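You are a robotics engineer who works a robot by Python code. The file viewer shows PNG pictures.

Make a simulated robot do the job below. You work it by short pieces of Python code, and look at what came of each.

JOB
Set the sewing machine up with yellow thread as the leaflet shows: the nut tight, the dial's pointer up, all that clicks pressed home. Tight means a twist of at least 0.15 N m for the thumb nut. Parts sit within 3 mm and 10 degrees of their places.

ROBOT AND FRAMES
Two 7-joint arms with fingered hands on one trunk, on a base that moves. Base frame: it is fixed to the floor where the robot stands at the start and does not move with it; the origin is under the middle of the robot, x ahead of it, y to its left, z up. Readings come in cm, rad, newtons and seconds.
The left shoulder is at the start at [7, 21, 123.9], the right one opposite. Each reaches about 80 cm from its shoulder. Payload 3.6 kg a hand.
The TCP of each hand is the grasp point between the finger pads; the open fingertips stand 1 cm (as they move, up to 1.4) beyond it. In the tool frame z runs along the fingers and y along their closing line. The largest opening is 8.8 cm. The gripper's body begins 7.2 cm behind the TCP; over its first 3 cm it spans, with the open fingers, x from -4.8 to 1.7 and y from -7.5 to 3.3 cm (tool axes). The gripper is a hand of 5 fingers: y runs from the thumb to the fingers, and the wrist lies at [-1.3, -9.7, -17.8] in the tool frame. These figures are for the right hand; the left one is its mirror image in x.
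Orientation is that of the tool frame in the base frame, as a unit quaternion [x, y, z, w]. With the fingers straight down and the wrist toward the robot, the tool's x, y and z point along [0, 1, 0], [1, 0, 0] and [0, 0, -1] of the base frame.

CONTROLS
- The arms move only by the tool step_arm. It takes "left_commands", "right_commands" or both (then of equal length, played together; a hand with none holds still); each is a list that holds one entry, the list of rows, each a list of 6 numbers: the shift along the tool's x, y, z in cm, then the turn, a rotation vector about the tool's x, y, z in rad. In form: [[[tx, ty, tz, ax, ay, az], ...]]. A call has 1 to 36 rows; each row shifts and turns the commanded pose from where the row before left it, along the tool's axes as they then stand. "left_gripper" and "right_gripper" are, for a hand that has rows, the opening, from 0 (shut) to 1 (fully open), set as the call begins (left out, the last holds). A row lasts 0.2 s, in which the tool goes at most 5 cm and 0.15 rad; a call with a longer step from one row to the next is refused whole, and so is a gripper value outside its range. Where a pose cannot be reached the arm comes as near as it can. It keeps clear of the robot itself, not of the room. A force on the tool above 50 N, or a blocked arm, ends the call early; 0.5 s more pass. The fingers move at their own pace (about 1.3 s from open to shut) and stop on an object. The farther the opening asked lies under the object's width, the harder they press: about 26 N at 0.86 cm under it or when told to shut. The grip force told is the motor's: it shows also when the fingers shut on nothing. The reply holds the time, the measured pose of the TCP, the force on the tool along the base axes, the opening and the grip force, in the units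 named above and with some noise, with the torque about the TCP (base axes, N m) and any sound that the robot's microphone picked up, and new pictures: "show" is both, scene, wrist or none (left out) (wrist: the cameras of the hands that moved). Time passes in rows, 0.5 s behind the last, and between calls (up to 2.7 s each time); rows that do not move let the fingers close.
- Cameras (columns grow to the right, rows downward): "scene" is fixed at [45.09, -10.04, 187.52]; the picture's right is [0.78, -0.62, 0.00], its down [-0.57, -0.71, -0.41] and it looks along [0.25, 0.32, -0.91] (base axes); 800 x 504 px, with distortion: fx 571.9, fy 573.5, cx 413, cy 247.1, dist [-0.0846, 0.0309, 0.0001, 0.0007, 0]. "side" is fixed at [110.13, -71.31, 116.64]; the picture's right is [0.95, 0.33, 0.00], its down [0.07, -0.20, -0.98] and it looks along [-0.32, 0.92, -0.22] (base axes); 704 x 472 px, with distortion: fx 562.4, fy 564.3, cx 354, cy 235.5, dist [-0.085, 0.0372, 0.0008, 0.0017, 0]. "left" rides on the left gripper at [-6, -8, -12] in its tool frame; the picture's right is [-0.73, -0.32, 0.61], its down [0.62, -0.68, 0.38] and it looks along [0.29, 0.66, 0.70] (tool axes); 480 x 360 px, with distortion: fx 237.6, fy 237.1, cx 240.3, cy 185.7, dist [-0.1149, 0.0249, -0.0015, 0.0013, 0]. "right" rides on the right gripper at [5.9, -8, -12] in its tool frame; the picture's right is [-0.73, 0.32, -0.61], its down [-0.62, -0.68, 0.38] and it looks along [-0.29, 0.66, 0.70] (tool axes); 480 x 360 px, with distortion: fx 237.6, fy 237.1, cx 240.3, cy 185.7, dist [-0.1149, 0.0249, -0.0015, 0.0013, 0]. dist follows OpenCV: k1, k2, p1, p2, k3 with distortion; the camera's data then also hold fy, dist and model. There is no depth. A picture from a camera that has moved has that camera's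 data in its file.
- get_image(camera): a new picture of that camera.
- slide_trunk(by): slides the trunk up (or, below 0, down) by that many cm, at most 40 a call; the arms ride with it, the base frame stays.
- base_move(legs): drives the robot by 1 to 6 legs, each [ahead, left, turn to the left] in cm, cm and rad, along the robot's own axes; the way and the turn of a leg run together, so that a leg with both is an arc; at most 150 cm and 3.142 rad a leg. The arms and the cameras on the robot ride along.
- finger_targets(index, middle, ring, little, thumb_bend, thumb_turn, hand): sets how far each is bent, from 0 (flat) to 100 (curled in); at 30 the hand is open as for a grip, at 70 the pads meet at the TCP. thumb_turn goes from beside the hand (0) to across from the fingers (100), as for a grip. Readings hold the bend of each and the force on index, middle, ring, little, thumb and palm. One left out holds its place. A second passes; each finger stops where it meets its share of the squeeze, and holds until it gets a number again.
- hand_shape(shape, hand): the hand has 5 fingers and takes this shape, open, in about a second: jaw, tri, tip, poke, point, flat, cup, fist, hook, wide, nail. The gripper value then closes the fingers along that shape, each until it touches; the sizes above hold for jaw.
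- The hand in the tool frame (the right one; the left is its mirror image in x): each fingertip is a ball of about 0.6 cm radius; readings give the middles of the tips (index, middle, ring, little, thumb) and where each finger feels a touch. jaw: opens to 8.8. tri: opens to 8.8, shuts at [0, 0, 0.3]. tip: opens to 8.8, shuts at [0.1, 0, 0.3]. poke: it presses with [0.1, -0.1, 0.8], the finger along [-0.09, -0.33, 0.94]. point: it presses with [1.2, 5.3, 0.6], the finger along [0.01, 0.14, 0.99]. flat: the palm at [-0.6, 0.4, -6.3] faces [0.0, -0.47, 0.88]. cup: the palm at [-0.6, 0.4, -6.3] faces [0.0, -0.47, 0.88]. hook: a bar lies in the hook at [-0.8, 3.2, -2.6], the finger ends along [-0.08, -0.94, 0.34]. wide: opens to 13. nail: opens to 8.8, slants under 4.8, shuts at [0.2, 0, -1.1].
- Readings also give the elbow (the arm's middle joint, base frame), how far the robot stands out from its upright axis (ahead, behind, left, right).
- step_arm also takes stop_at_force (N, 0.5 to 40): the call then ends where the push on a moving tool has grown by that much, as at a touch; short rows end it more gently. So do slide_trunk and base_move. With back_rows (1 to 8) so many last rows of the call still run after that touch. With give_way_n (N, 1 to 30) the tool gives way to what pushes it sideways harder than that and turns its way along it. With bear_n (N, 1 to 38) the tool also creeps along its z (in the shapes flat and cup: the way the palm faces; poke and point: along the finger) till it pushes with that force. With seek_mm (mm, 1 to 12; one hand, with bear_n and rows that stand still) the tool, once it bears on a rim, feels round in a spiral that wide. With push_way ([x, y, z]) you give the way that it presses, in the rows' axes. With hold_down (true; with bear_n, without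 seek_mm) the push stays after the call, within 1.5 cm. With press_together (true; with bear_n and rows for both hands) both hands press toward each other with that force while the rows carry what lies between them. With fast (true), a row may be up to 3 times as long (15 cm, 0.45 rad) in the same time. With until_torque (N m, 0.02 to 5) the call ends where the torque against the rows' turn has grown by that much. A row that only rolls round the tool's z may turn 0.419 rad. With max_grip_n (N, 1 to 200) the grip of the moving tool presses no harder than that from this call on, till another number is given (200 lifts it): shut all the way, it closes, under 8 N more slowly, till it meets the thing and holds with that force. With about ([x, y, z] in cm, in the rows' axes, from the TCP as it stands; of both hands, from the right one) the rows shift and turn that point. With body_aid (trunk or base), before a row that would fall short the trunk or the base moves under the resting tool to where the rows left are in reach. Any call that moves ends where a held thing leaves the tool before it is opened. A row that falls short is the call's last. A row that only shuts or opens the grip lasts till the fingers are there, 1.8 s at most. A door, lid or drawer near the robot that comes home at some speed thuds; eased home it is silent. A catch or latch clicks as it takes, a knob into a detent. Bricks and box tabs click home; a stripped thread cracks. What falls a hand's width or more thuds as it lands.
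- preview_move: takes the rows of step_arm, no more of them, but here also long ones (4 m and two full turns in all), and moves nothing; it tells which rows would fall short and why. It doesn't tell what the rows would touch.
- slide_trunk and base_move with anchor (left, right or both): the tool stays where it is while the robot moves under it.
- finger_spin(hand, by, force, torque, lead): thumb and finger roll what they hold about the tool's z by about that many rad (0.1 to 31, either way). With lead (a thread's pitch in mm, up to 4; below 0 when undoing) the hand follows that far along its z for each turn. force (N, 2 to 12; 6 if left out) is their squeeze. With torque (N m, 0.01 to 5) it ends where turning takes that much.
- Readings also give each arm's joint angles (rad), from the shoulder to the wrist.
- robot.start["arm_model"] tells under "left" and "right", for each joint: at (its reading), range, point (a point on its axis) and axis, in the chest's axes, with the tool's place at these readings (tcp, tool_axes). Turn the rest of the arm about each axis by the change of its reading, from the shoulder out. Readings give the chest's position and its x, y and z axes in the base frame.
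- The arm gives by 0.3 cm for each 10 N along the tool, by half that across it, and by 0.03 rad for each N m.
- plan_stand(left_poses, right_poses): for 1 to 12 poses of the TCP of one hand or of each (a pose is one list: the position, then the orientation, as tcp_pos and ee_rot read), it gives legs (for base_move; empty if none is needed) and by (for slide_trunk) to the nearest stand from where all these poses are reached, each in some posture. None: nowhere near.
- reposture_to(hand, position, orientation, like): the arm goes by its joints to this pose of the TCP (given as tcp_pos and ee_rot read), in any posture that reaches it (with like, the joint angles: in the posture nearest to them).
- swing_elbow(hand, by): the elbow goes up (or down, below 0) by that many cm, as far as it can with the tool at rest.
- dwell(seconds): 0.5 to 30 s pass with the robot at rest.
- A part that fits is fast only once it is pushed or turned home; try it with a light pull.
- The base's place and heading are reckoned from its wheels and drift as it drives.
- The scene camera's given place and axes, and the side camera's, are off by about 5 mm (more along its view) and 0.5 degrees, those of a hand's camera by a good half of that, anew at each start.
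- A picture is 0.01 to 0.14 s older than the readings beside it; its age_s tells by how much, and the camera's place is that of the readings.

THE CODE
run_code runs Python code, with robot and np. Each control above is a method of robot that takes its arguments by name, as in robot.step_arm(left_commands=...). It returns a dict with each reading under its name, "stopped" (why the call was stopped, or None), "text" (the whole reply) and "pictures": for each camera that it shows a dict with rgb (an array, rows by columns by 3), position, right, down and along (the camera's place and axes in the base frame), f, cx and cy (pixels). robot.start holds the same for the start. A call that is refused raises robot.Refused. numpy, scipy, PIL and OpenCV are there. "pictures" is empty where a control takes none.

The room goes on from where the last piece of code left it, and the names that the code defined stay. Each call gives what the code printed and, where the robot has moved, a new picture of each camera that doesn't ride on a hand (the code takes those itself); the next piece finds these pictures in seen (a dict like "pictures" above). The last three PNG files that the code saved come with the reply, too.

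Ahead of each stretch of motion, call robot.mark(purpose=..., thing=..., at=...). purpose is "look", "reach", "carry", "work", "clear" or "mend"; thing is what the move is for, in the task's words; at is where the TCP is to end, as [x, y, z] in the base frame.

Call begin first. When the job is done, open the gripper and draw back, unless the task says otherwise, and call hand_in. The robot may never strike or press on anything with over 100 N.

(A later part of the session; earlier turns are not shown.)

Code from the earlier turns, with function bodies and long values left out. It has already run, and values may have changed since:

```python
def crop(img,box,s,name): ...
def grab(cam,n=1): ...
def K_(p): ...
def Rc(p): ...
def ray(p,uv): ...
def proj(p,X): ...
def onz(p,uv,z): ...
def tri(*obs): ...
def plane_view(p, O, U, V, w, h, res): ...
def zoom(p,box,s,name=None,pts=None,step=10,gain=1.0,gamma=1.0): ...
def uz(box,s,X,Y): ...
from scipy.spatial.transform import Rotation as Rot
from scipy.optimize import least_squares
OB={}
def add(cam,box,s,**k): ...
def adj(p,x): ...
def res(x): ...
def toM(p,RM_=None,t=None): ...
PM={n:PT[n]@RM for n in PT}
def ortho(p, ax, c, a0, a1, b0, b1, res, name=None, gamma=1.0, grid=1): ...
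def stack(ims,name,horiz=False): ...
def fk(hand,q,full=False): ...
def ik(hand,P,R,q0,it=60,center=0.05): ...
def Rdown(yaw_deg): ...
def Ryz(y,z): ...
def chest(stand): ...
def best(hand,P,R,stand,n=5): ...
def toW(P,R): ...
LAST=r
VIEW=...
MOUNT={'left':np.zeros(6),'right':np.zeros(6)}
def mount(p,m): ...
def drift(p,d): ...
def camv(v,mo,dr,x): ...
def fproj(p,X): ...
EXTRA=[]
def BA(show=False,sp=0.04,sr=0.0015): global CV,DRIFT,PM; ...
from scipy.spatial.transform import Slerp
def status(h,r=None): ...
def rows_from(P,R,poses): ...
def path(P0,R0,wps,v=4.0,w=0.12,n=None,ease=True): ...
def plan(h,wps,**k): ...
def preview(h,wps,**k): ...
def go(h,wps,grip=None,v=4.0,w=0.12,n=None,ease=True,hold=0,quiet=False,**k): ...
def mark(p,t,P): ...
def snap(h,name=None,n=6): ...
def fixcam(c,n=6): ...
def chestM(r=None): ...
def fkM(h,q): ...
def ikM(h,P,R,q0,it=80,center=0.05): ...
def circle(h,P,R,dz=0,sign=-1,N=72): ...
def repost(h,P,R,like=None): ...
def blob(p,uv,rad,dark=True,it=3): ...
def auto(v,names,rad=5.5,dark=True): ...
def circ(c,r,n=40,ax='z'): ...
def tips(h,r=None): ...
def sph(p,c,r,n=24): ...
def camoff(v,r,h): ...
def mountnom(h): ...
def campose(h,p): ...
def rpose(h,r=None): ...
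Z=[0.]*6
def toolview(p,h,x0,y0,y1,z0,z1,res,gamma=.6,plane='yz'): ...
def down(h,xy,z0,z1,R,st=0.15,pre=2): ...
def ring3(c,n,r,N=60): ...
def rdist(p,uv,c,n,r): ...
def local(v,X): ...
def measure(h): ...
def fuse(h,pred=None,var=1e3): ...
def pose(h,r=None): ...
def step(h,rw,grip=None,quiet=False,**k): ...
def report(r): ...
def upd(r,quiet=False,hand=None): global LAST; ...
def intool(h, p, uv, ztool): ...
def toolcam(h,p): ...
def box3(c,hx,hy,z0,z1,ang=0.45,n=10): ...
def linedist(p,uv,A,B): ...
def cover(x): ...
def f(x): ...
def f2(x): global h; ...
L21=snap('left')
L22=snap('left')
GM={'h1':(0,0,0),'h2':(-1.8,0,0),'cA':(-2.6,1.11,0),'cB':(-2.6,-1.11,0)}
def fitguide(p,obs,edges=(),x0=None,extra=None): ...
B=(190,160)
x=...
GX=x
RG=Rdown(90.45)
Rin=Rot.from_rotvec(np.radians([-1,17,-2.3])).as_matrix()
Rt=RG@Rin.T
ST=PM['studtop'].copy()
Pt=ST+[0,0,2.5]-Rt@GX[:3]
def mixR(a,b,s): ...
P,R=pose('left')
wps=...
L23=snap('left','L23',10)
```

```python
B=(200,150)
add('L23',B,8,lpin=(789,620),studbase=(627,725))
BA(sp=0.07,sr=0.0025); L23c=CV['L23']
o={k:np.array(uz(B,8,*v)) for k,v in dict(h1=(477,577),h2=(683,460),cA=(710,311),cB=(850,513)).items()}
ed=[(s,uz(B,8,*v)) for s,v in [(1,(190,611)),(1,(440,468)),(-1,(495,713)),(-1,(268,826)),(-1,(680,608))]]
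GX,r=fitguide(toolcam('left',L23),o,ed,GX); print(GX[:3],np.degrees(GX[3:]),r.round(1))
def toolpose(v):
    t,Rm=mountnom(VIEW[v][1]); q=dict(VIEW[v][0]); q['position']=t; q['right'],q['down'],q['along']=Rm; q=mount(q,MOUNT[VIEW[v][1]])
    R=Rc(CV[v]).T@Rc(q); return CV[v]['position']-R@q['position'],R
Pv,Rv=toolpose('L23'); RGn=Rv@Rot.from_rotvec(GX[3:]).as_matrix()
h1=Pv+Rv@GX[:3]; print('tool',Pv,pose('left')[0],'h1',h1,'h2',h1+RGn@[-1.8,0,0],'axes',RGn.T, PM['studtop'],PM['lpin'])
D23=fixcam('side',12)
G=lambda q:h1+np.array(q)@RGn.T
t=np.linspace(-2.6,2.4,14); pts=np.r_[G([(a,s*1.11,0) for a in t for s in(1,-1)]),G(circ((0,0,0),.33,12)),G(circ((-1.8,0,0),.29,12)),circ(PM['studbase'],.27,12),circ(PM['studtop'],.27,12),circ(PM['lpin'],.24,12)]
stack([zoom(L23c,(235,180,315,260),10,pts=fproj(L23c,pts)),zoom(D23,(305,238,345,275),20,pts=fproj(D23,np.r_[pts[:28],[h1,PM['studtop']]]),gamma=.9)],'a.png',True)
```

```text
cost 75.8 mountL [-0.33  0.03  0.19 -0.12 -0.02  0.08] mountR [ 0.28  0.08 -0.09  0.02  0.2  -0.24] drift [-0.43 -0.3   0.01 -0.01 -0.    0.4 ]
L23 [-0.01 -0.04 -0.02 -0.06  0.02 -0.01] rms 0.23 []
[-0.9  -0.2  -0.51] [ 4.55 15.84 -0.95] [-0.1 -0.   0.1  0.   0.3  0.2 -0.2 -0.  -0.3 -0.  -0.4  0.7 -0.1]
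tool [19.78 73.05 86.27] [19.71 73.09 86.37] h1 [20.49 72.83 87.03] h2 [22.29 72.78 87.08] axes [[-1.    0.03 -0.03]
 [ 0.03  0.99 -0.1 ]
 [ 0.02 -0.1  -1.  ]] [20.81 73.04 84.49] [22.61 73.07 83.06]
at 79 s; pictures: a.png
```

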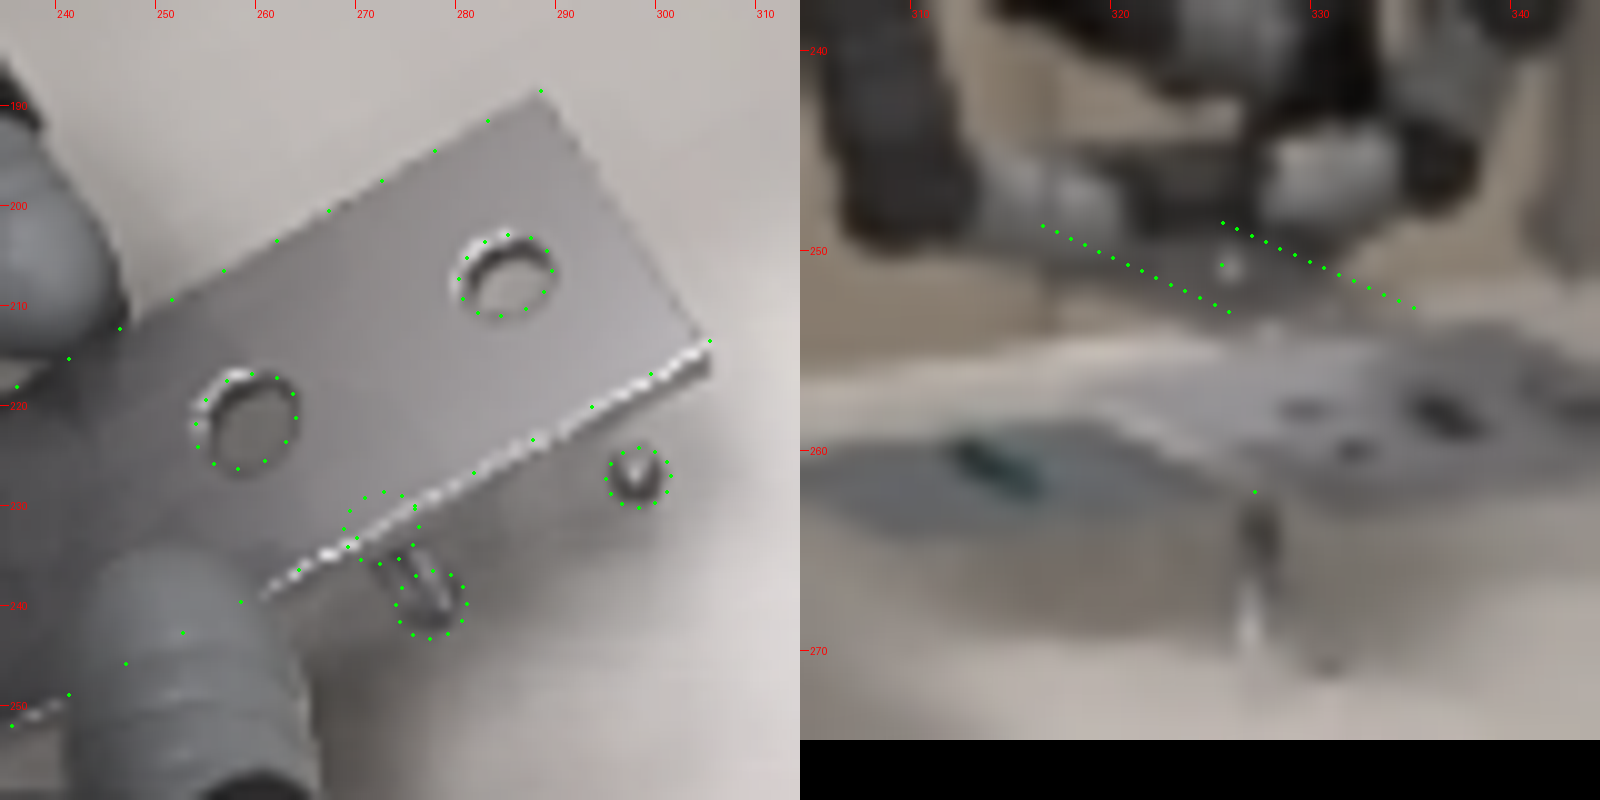

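```python
def move_point(h,ptool,dP,dR=np.eye(3)):
    P,R=pose(h); R2=dR@R; return P+R@np.array(ptool)+dP-R2@np.array(ptool),R2
def Rz(a): return Rot.from_euler('z',a,degrees=True).as_matrix()
H1=np.array([-0.86,-0.13,-0.42])
P2,R2=move_point('left',H1,np.array([0.33,0.14,-1.9]),Rz(2))
go('left',[(P2+[0,0,0.9],R2),(P2,R2)],v=0.8,stop_at_force=2)
L24=snap('left','L24',10)
zoom(L24,(225,170,325,260),12,'a.png',gamma=.9,step=5)
zoom(fixcam('side',12),(305,245,345,275),24,'b.png',gamma=.8,step=5)
```

```text
left P [20.06 73.22 84.43] y [-0.001, 1.0, -0.013] z [0.298, -0.012, -0.955] F [-0.55  0.32 -0.2 ] M [ 0.04 -0.03  0.01] w 1.59 grip 6.6 ff [7.5, 0.1, 0.0, 0.0, 7.6, 0.0] q [0.44, 0.54, -0.89, 1.49, 0.4, -0.77, 0.93]
  t=81.7 stopped: None []
  meas-pred [ 0.06  0.03 -0.09]
at 82 s; pictures: scene, side, a.png, b.png
```

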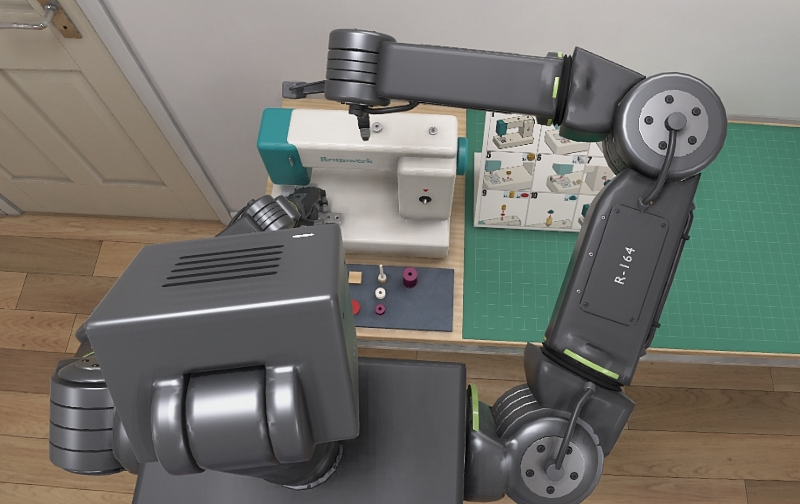

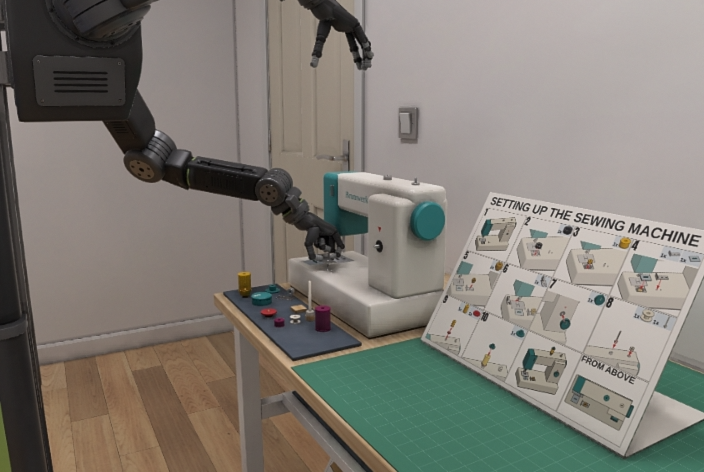

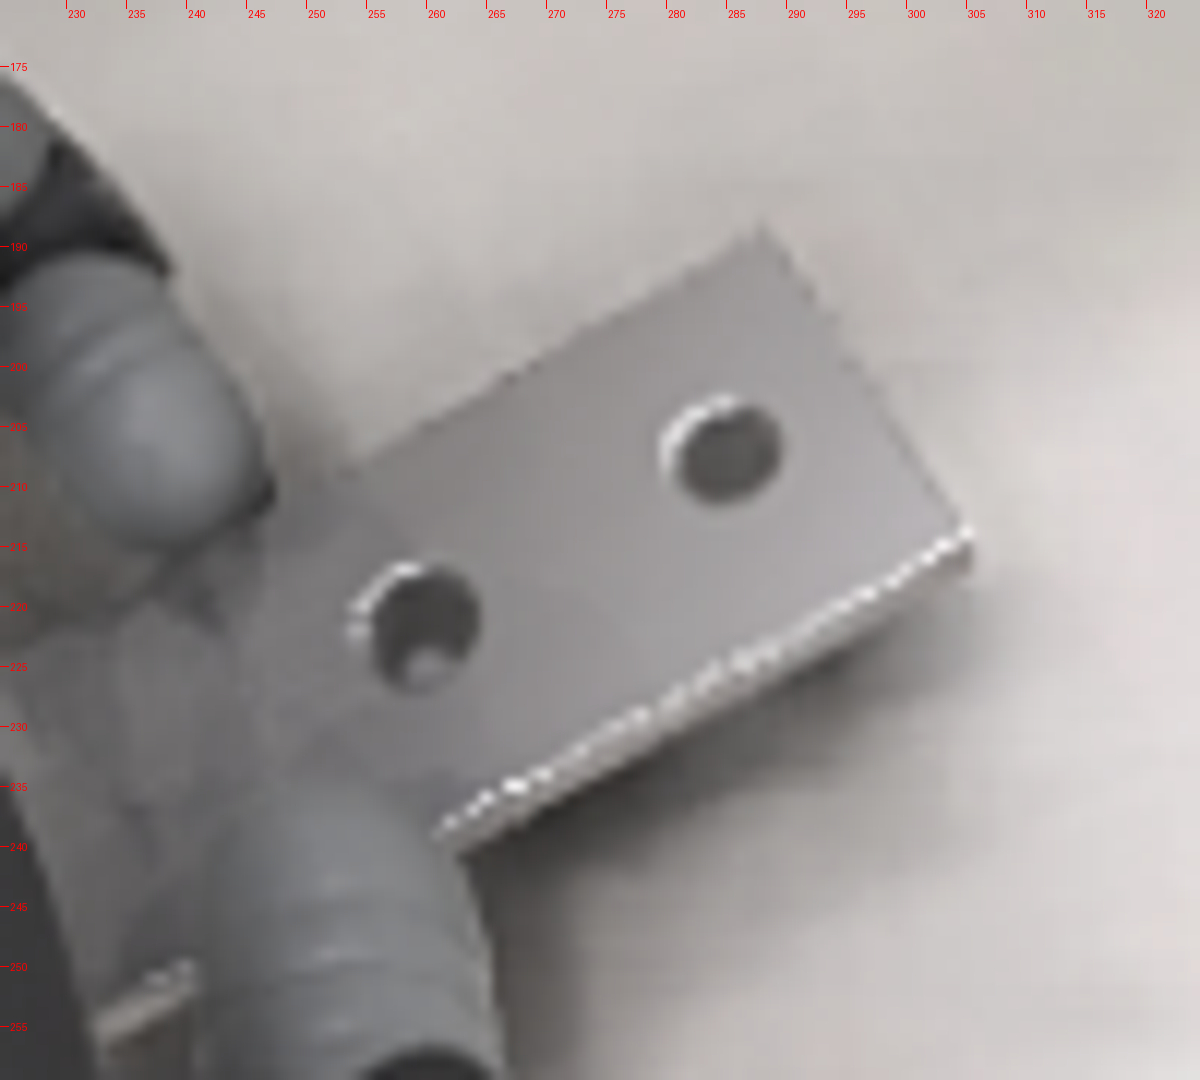

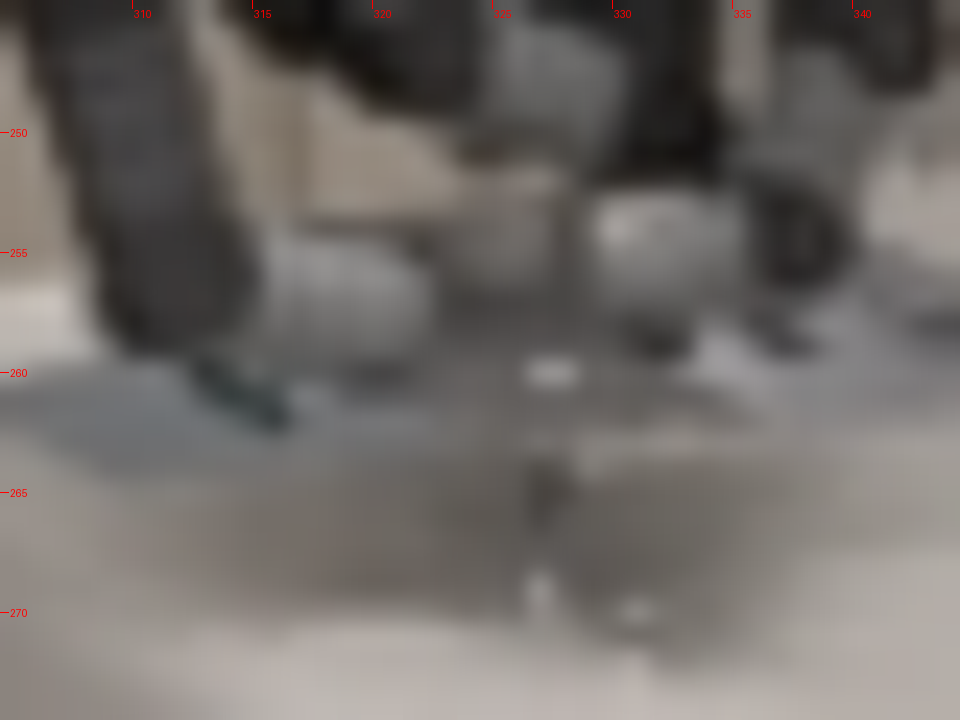

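```python
P,R=pose('left'); tc=toolcam('left',L24)
h1t=intool('left',L24,(259.3,221.6),-0.42); dn=R.T@np.array([0,0,-1.])
for gap in (0.35,0.5,0.65):
    d=ray(tc,(260.4,226.0)); o=tc['position']; s=((h1t+gap*dn-o)@dn)/(d@dn); print(gap,fproj(tc,h1t+gap*dn),'stud-hole',R@(o+s*d-h1t))
print(P+R@h1t)
```

```text
0.35 [260.97 223.97] stud-hole [-0.09 -0.11 -0.35]
0.5 [261.67 224.95] stud-hole [-0.1  -0.02 -0.5 ]
0.65 [262.35 225.92] stud-hole [-0.11  0.06 -0.65]
[20.78 73.07 85.09]
at 82 s; pictures: none, as the robot has not moved
```

```python
P,R=pose('left')
step('left',down('left',(P[0]-0.07,P[1]+0.01),P[2]-0.1,P[2]-2.05,R,st=0.13,pre=1),stop_at_force=2.5); print(LAST.get('left_touch'))
L25=snap('left',None,10)
zoom(L25,(200,160,330,290),8,'a.png',gamma=.9)
zoom(fixcam('side',12),(300,240,350,280),20,'b.png',gamma=.8,step=5)
```

```text
left P [20.08 73.19 82.64] y [-0.001, 1.0, -0.014] z [0.297, -0.013, -0.955] F [-0.67 -0.45 -0.1 ] M [ 0.01 -0.01 -0.01] w 1.63 grip 6.9 ff [6.3, 0.7, 0.0, 0.0, 6.8, 0.0] q [0.44, 0.51, -0.9, 1.43, 0.39, -0.72, 0.92]
  t=85.7 stopped: stopped in row 17 (left hand): the force on the tool changed by as much as was asked; the commanded pose now lies on the row's line, as far along as the tool got []
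  meas-pred [ 0.08 -0.04  0.27]
[[0.19, 1.03, -0.64], [1.09, 1.46, -2.12], None, None, [0.21, -1.28, -0.42]]
at 86 s; pictures: scene, side, a.png, b.png
```

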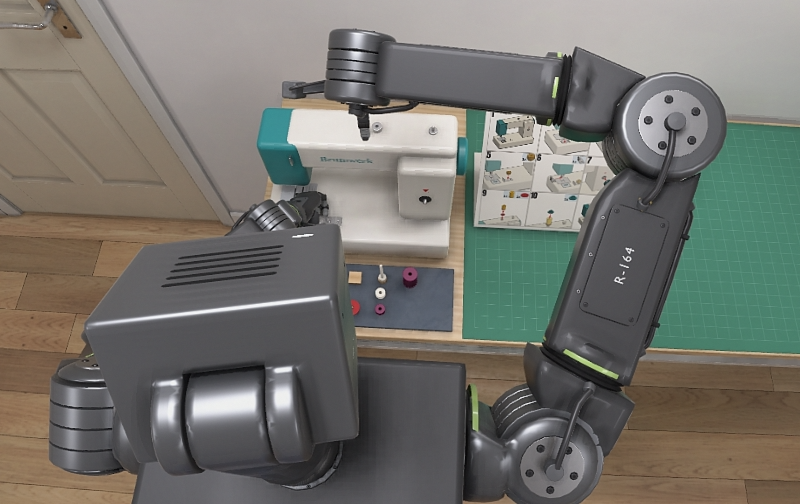

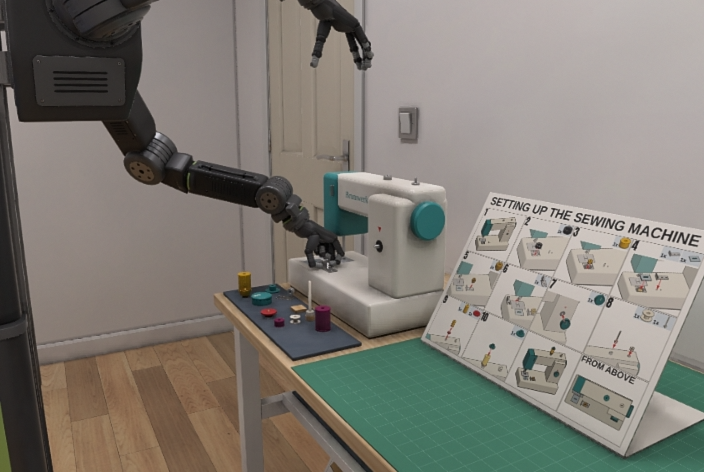

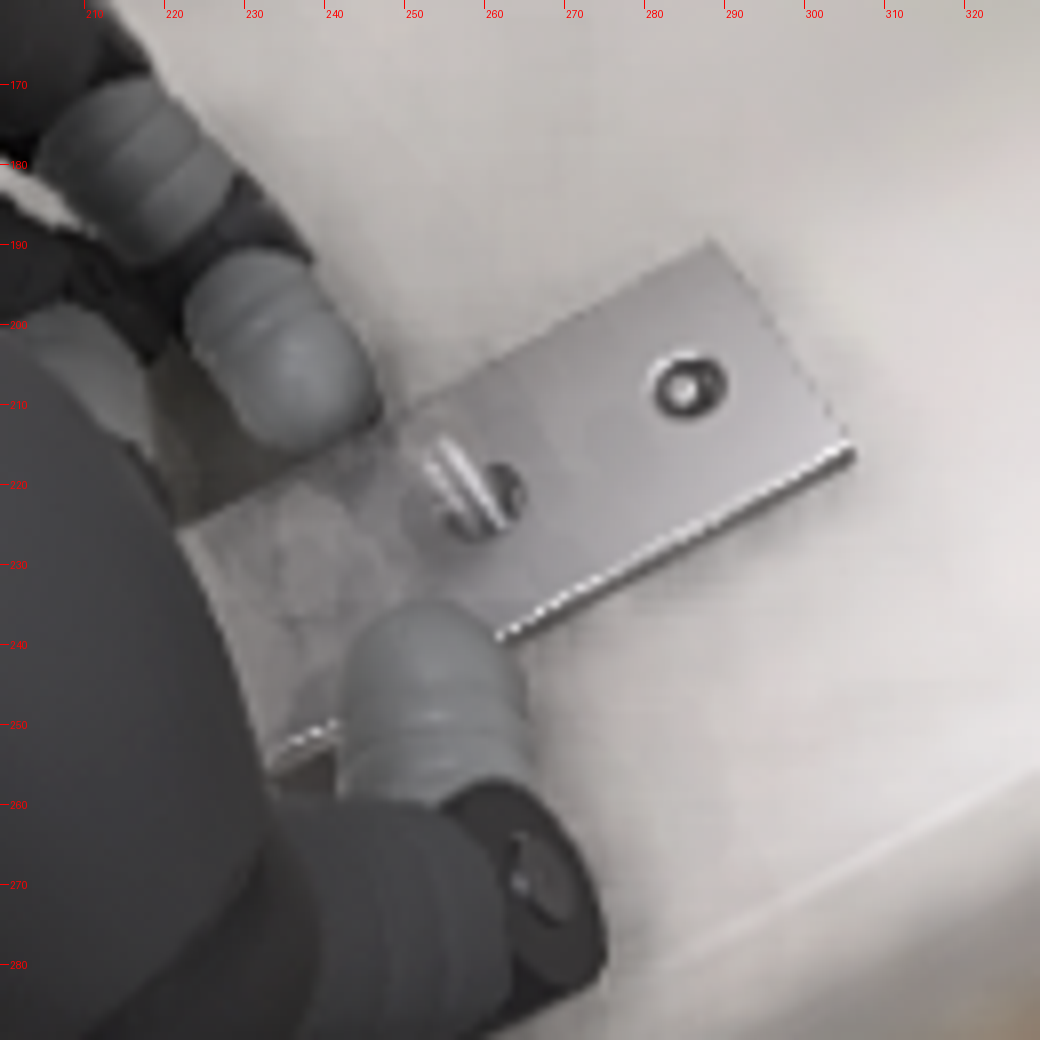

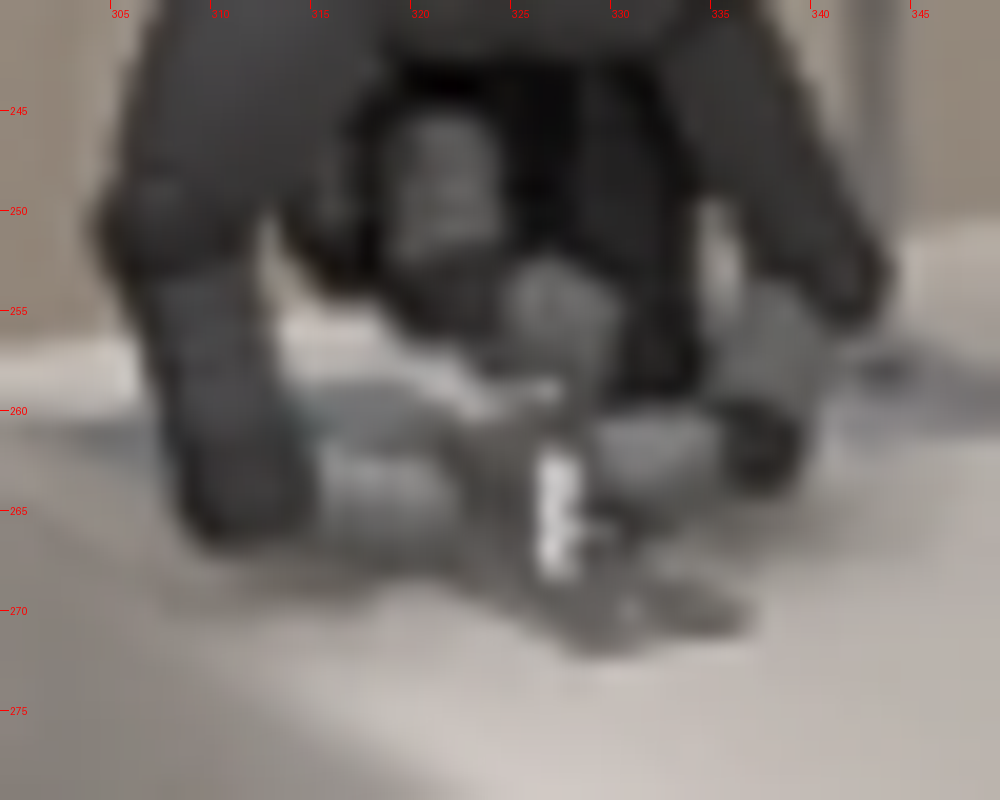

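```python
P,R=pose('left'); mark('clear','seam guide',P+[0,0,3])
step('left',[Z],grip=0.34,quiet=True)
NUT=PM['nut'].copy(); print(NUT); mark('reach','thumb nut',(NUT[0],NUT[1],78.4))
wps=[(P+[0,-0.1,2.6],mixR(R,Rdown(88),.2)),((18,67,87.5),Rdown(82)),((13.3,57.5,85.5),Rdown(66))]
go('left',wps,v=3.0)
upd(robot.hand_shape(shape='tip',hand='left'),True); print(LAST['left_fingertips'])
go('left',[((NUT[0],NUT[1],80.9),Rdown(65))],grip=0.43,v=2.0,hold=1); print(LAST['left_fingertips'])
L26=snap('left','L26')
zoom(L26,(0,0,480,360),3,'a.png',pts=fproj(L26,np.array(list(PM.values()))),step=20,gamma=.8)
R26=snap('right'); ortho(R26,'z',83.3,10,24.5,69.5,77,80,'b.png',grid=.5,gamma=1)
zoom(fixcam('side',10),(220,235,300,310),14,'c.png',gamma=.7)
```

```text
[12.65 56.4  78.53]
left P [13.32 57.48 85.52] y [0.402, 0.916, 0.004] z [0.002, 0.004, -1.0] F [ 0.05  0.85 -0.5 ] M [-0.01 -0.01  0.01] w 2.98 grip 0.1 ff [0.0, 0.0, 0.0, 0.1, 0.0, 0.0] q [0.19, 0.98, -1.01, 2.05, 0.18, -0.78, 0.83]
  t=90.2 stopped: None []
  meas-pred [ 0.02 -0.02  0.03]
[[0.06, 4.86, 0.12], [0.7, -0.27, -3.89], [2.11, -0.6, -4.52], [2.97, -0.6, -5.13], [0.06, -4.87, 0.07]]
left P [12.62 56.37 80.79] y [0.424, 0.906, -0.0] z [-0.0, 0.0, -1.0] F [0.07 0.07 0.  ] M [-0.01  0.01 -0.04] w 3.82 grip 0.1 ff [0.0, 0.0, 0.0, 0.1, 0.1, 0.0] q [0.14, 0.93, -1.03, 1.9, 0.12, -0.65, 0.81]
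  t=92.8 stopped: None []
  meas-pred [-0.05 -0.05 -0.18]
[[-0.07, 2.48, 0.28], [0.78, -0.28, -3.85], [2.1, -0.65, -4.73], [2.97, -0.6, -5.13], [-0.07, -2.62, 0.21]]
at 93 s; pictures: scene, side, a.png, b.png, c.png
```

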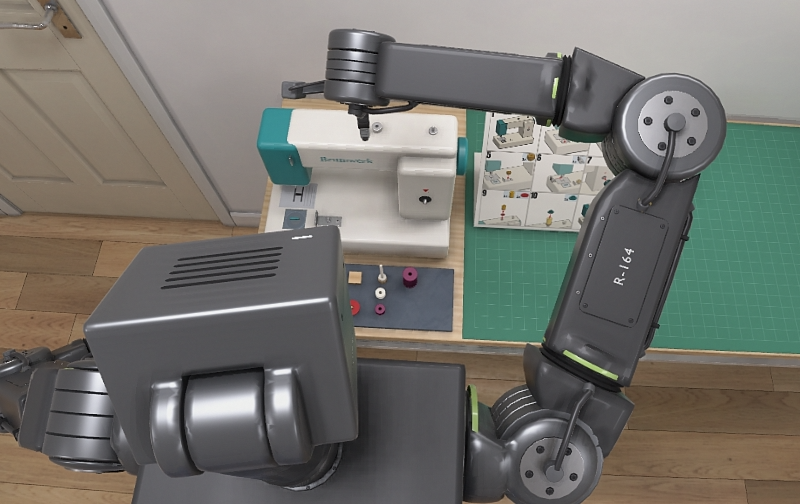

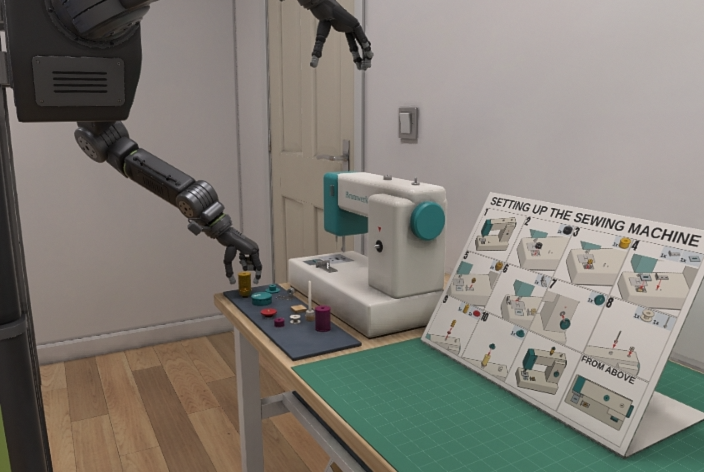

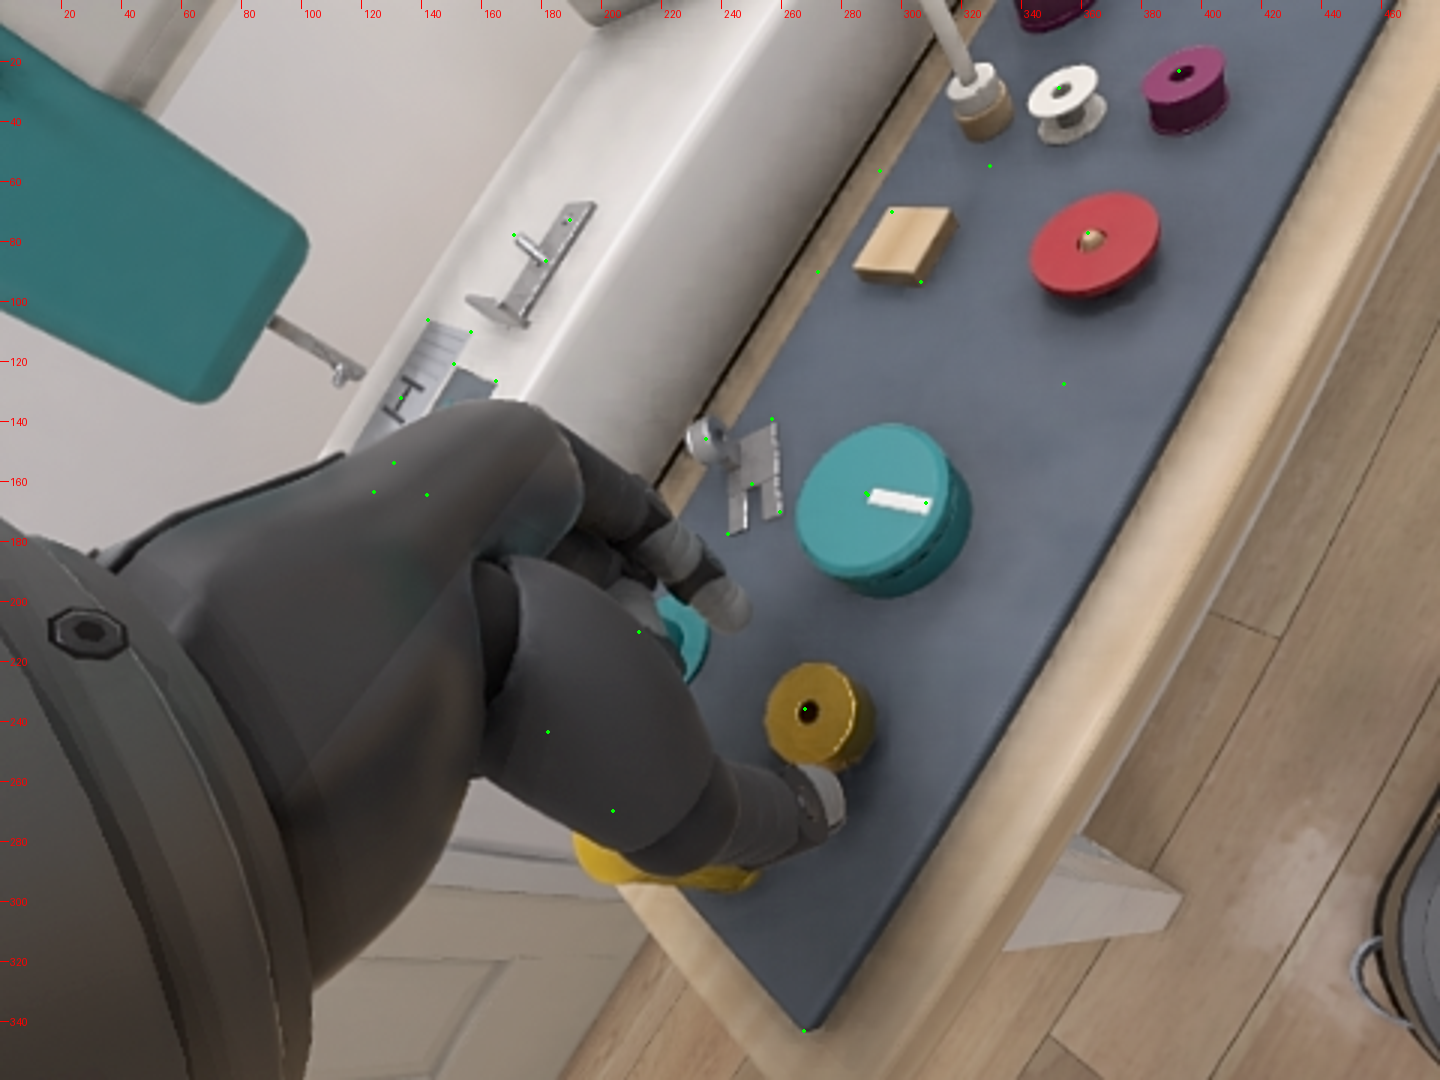

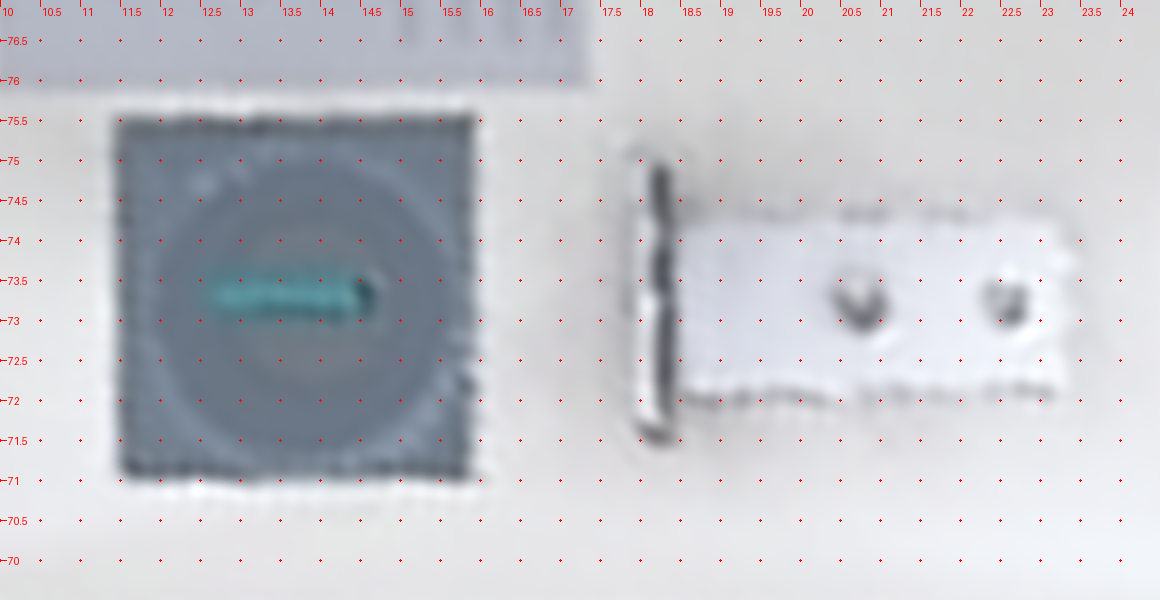

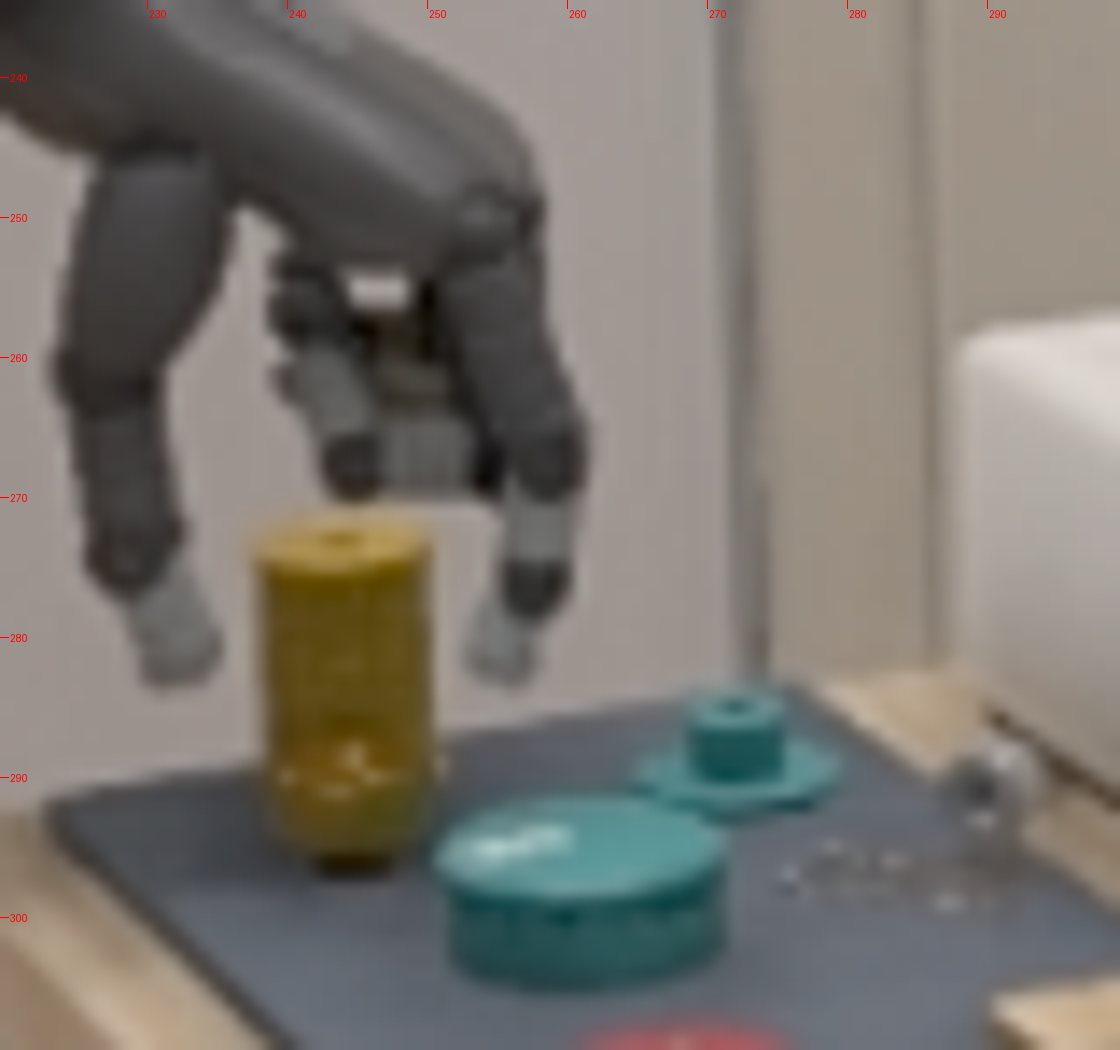

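```python
auto('L26',['wbob','pbob'],6.5); auto('L26',['nut'],7)
add('L26',(0,0),3,npBR=(431,321),npFR=(474,334),H=(404,399))
BA(sp=0.07,sr=0.0025); L26c=CV['L26']; NUT=PM['nut'].copy(); print(NUT)
pts=np.r_[circ(NUT,1.25),circ(NUT-[0,0,1.1],1.25),circ(NUT,.27,10)]
stack([zoom(L26c,(245,210,300,265),12,pts=fproj(L26c,pts),gamma=.7),zoom(CV['L9'],(160,295,210,345),13,pts=fproj(CV['L9'],pts),gamma=.7)],'a.png',True)
stack([zoom(L26c,(85,98,130,138),16,step=5),zoom(L26c,(222,132,268,184),14,gamma=.8,step=5)],'b.png',True)
stack([zoom(CV['L5'],(222,115,267,155),16,step=5),zoom(CV['D'],(328,230,352,258),24,step=5)],'c.png',True)
```

```text
wbob [-1.1 -2.2] pbob [1. 1.] 
nut [1.2 1.1] 
cost 90.5 mountL [-0.33  0.02  0.18 -0.14 -0.05  0.09] mountR [ 0.29  0.08 -0.08  0.02  0.19 -0.24] drift [-0.44 -0.31  0.01 -0.01 -0.    0.41]
L26 [ 0.01  0.01  0.04  0.1   0.08 -0.  ] rms 0.85 [('wbob', [1.6, 2.3])]
[12.63 56.39 78.5 ]
at 93 s; pictures: a.png, b.png, c.png
```

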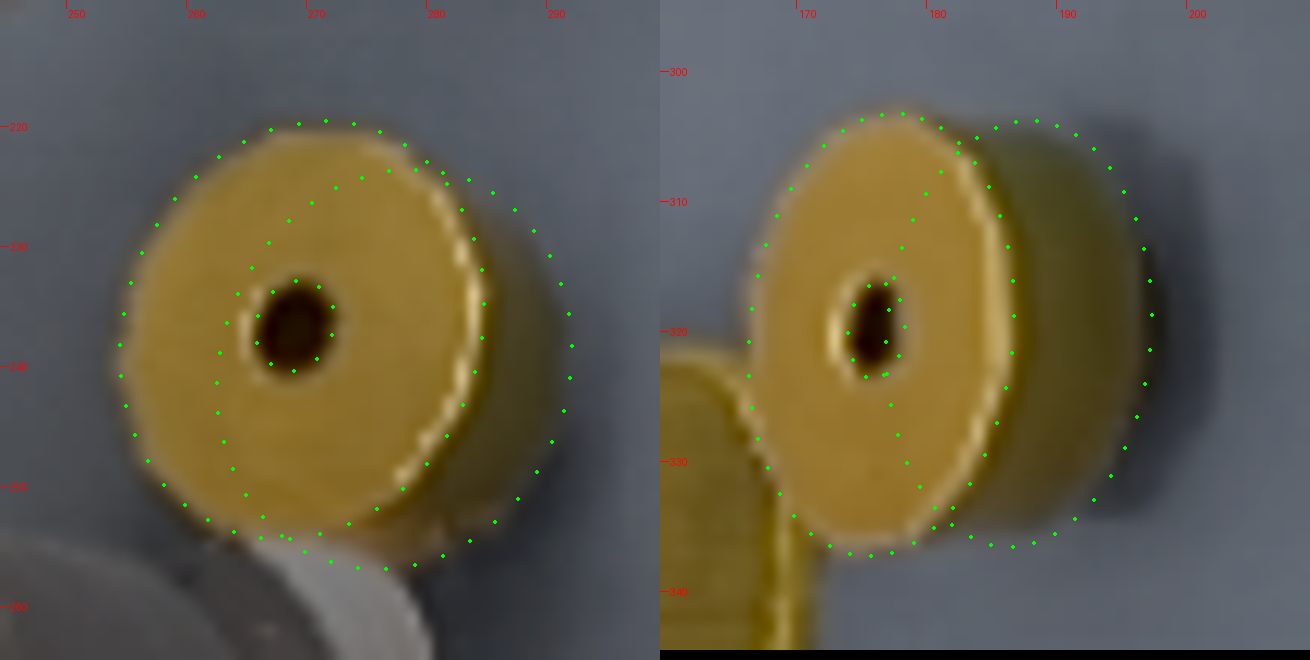

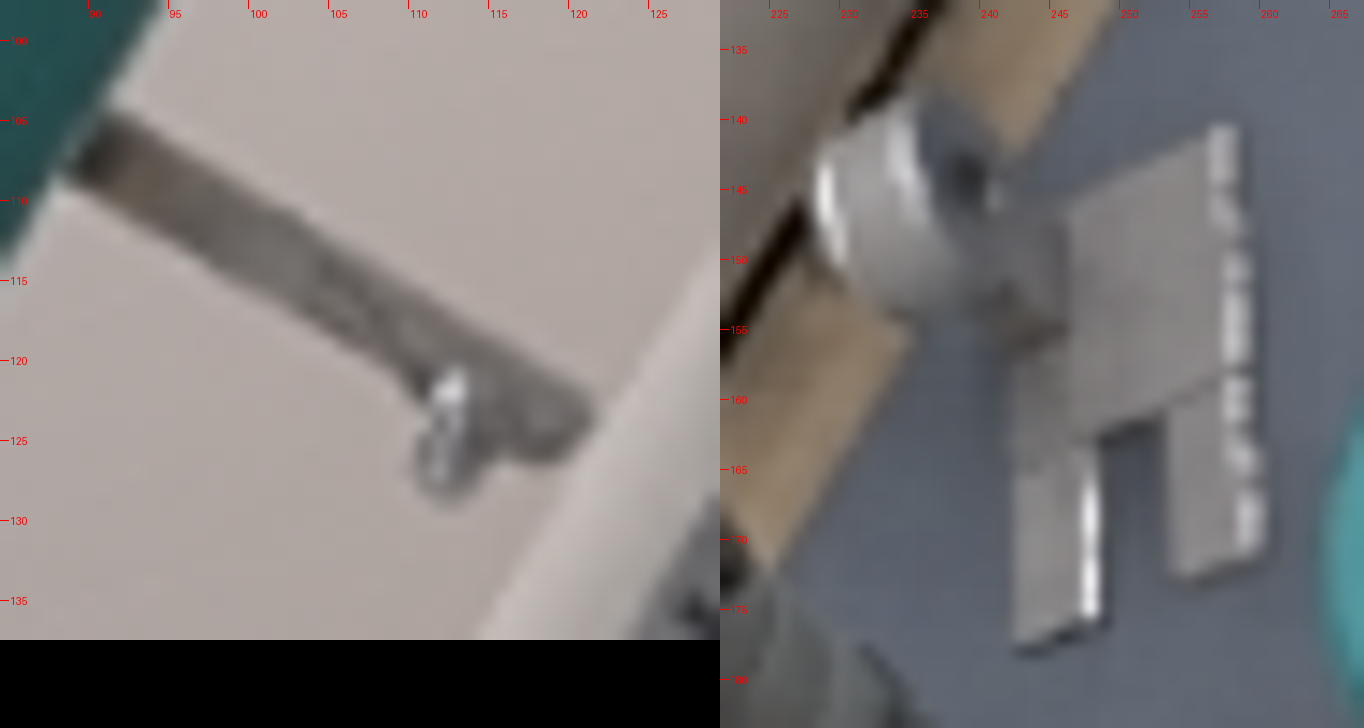

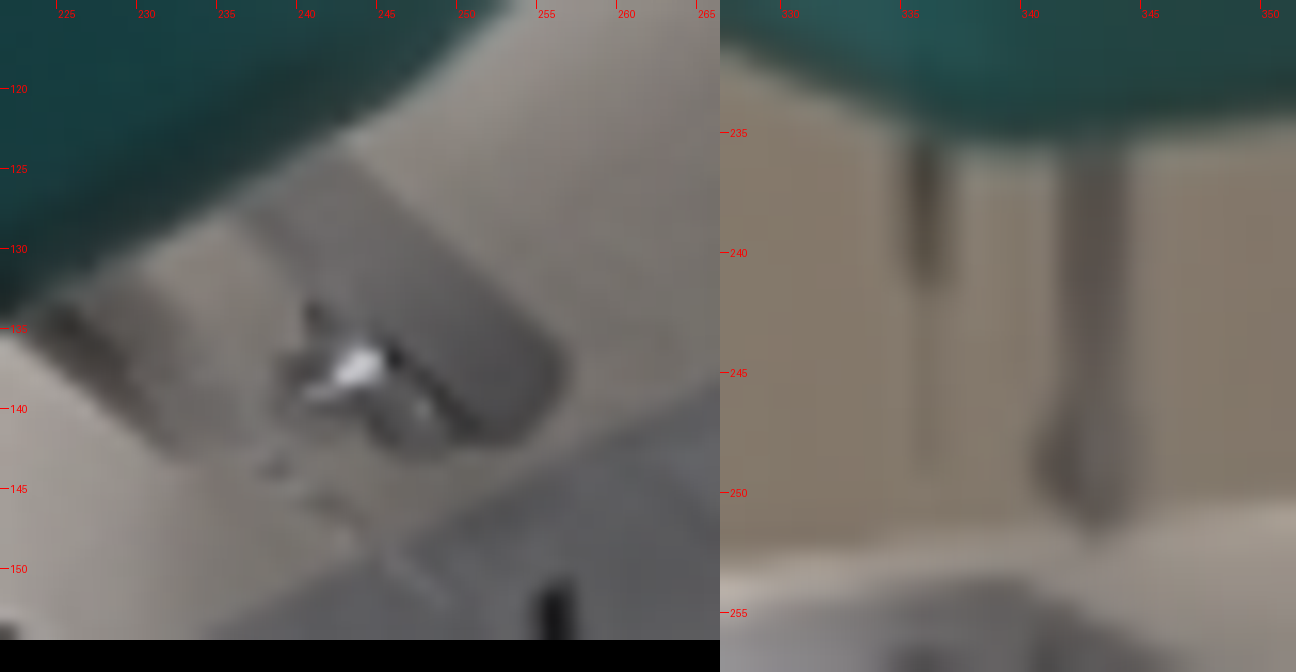

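```python
del OB['wbob']['L26']; BA(sp=0.07,sr=0.0025); NUT=PM['nut'].copy()
t=local('L26',NUT); R=Rdown(65); tt=t-R@[-0.05,-0.07,0]; print(t,tt)
P,R0=pose('left'); Pv,Rv=toolpose('L26'); print(P,Pv)
go('left',[((tt[0],tt[1],78.35),R)],v=1.2,stop_at_force=2.5)
step('left',[Z],grip=0,max_grip_n=6); print(LAST.get('left_touch'),LAST['left_fingertips'])
L27=snap('left')
mark('carry','thumb nut',(20.8,73.1,85.7))
step('left',[[0,0,-0.4,0,0,0],[0,0,-0.8,0,0,0],[0,0,-0.8,0,0,0]]); print(LAST.get('left_touch'),LAST['left_fingertips'])
L28=snap('left')
stack([zoom(L27,(215,185,295,275),9,gamma=.7,step=5),zoom(L28,(215,185,295,275),9,gamma=.7,step=5)],'a.png',True)
zoom(fixcam('side',10),(220,260,270,305),18,'c.png',gamma=.7)
```

```text
cost 76.8 mountL [-0.34  0.03  0.18 -0.12 -0.04  0.07] mountR [ 0.29  0.07 -0.09  0.03  0.2  -0.24] drift [-0.44 -0.32  0.01 -0.01 -0.    0.4 ]
L26 [ 0.01  0.03  0.05  0.1  -0.03  0.03] rms 0.09 []
[12.62 56.34 78.44] [12.61 56.43 78.44]
[12.62 56.37 80.79] [12.63 56.36 80.67]
left P [12.58 56.43 78.33] y [0.424, 0.906, -0.0] z [-0.001, -0.0, -1.0] F [-0.22 -0.2   0.4 ] M [ 0.01 -0.   -0.04] w 3.82 grip 0.0 ff [0.0, 0.1, 0.0, 0.0, 0.0, 0.1] q [0.13, 0.88, -1.03, 1.8, 0.09, -0.59, 0.81]
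  t=94.5 stopped: None []
  meas-pred [-0.06 -0.   -0.03]
left P [12.57 56.43 78.32] y [0.425, 0.905, -0.001] z [-0.001, -0.0, -1.0] F [0.17 0.41 0.2 ] M [-0.03 -0.01 -0.01] w 2.03 grip 5.8 ff [4.7, 0.0, 0.0, 0.0, 4.9, 0.0] q [0.13, 0.88, -1.03, 1.8, 0.09, -0.59, 0.81]
  t=96.0 stopped: None []
  meas-pred [-0.03  0.01 -0.04]
[[-0.12, 1.26, 0.28], None, None, None, [0.13, -1.2, 0.15]] [[0.09, 1.63, 0.31], [0.73, -0.34, -4.23], [2.15, -0.59, -4.95], [2.93, -0.66, -5.31], [-0.02, -1.49, 0.14]]
left P [12.63 56.44 80.3 ] y [0.425, 0.905, -0.0] z [-0.001, 0.0, -1.0] F [-0.12  0.29 -1.2 ] M [-0.01  0.01  0.02] w 1.96 grip 6.6 ff [4.8, 0.1, 0.0, 0.0, 4.9, 0.0] q [0.13, 0.92, -1.02, 1.88, 0.11, -0.64, 0.8]
  t=97.2 stopped: None []
  meas-pred [ 0.14  0.02 -0.05]
[[-0.18, 1.21, 0.39], None, None, None, [0.09, -1.12, 0.29]] [[0.09, 1.63, 0.31], [0.75, -0.2, -4.81], [2.12, -0.6, -5.38], [2.96, -0.58, -5.8], [-0.02, -1.49, 0.14]]
at 97 s; pictures: scene, side, a.png, c.png
```

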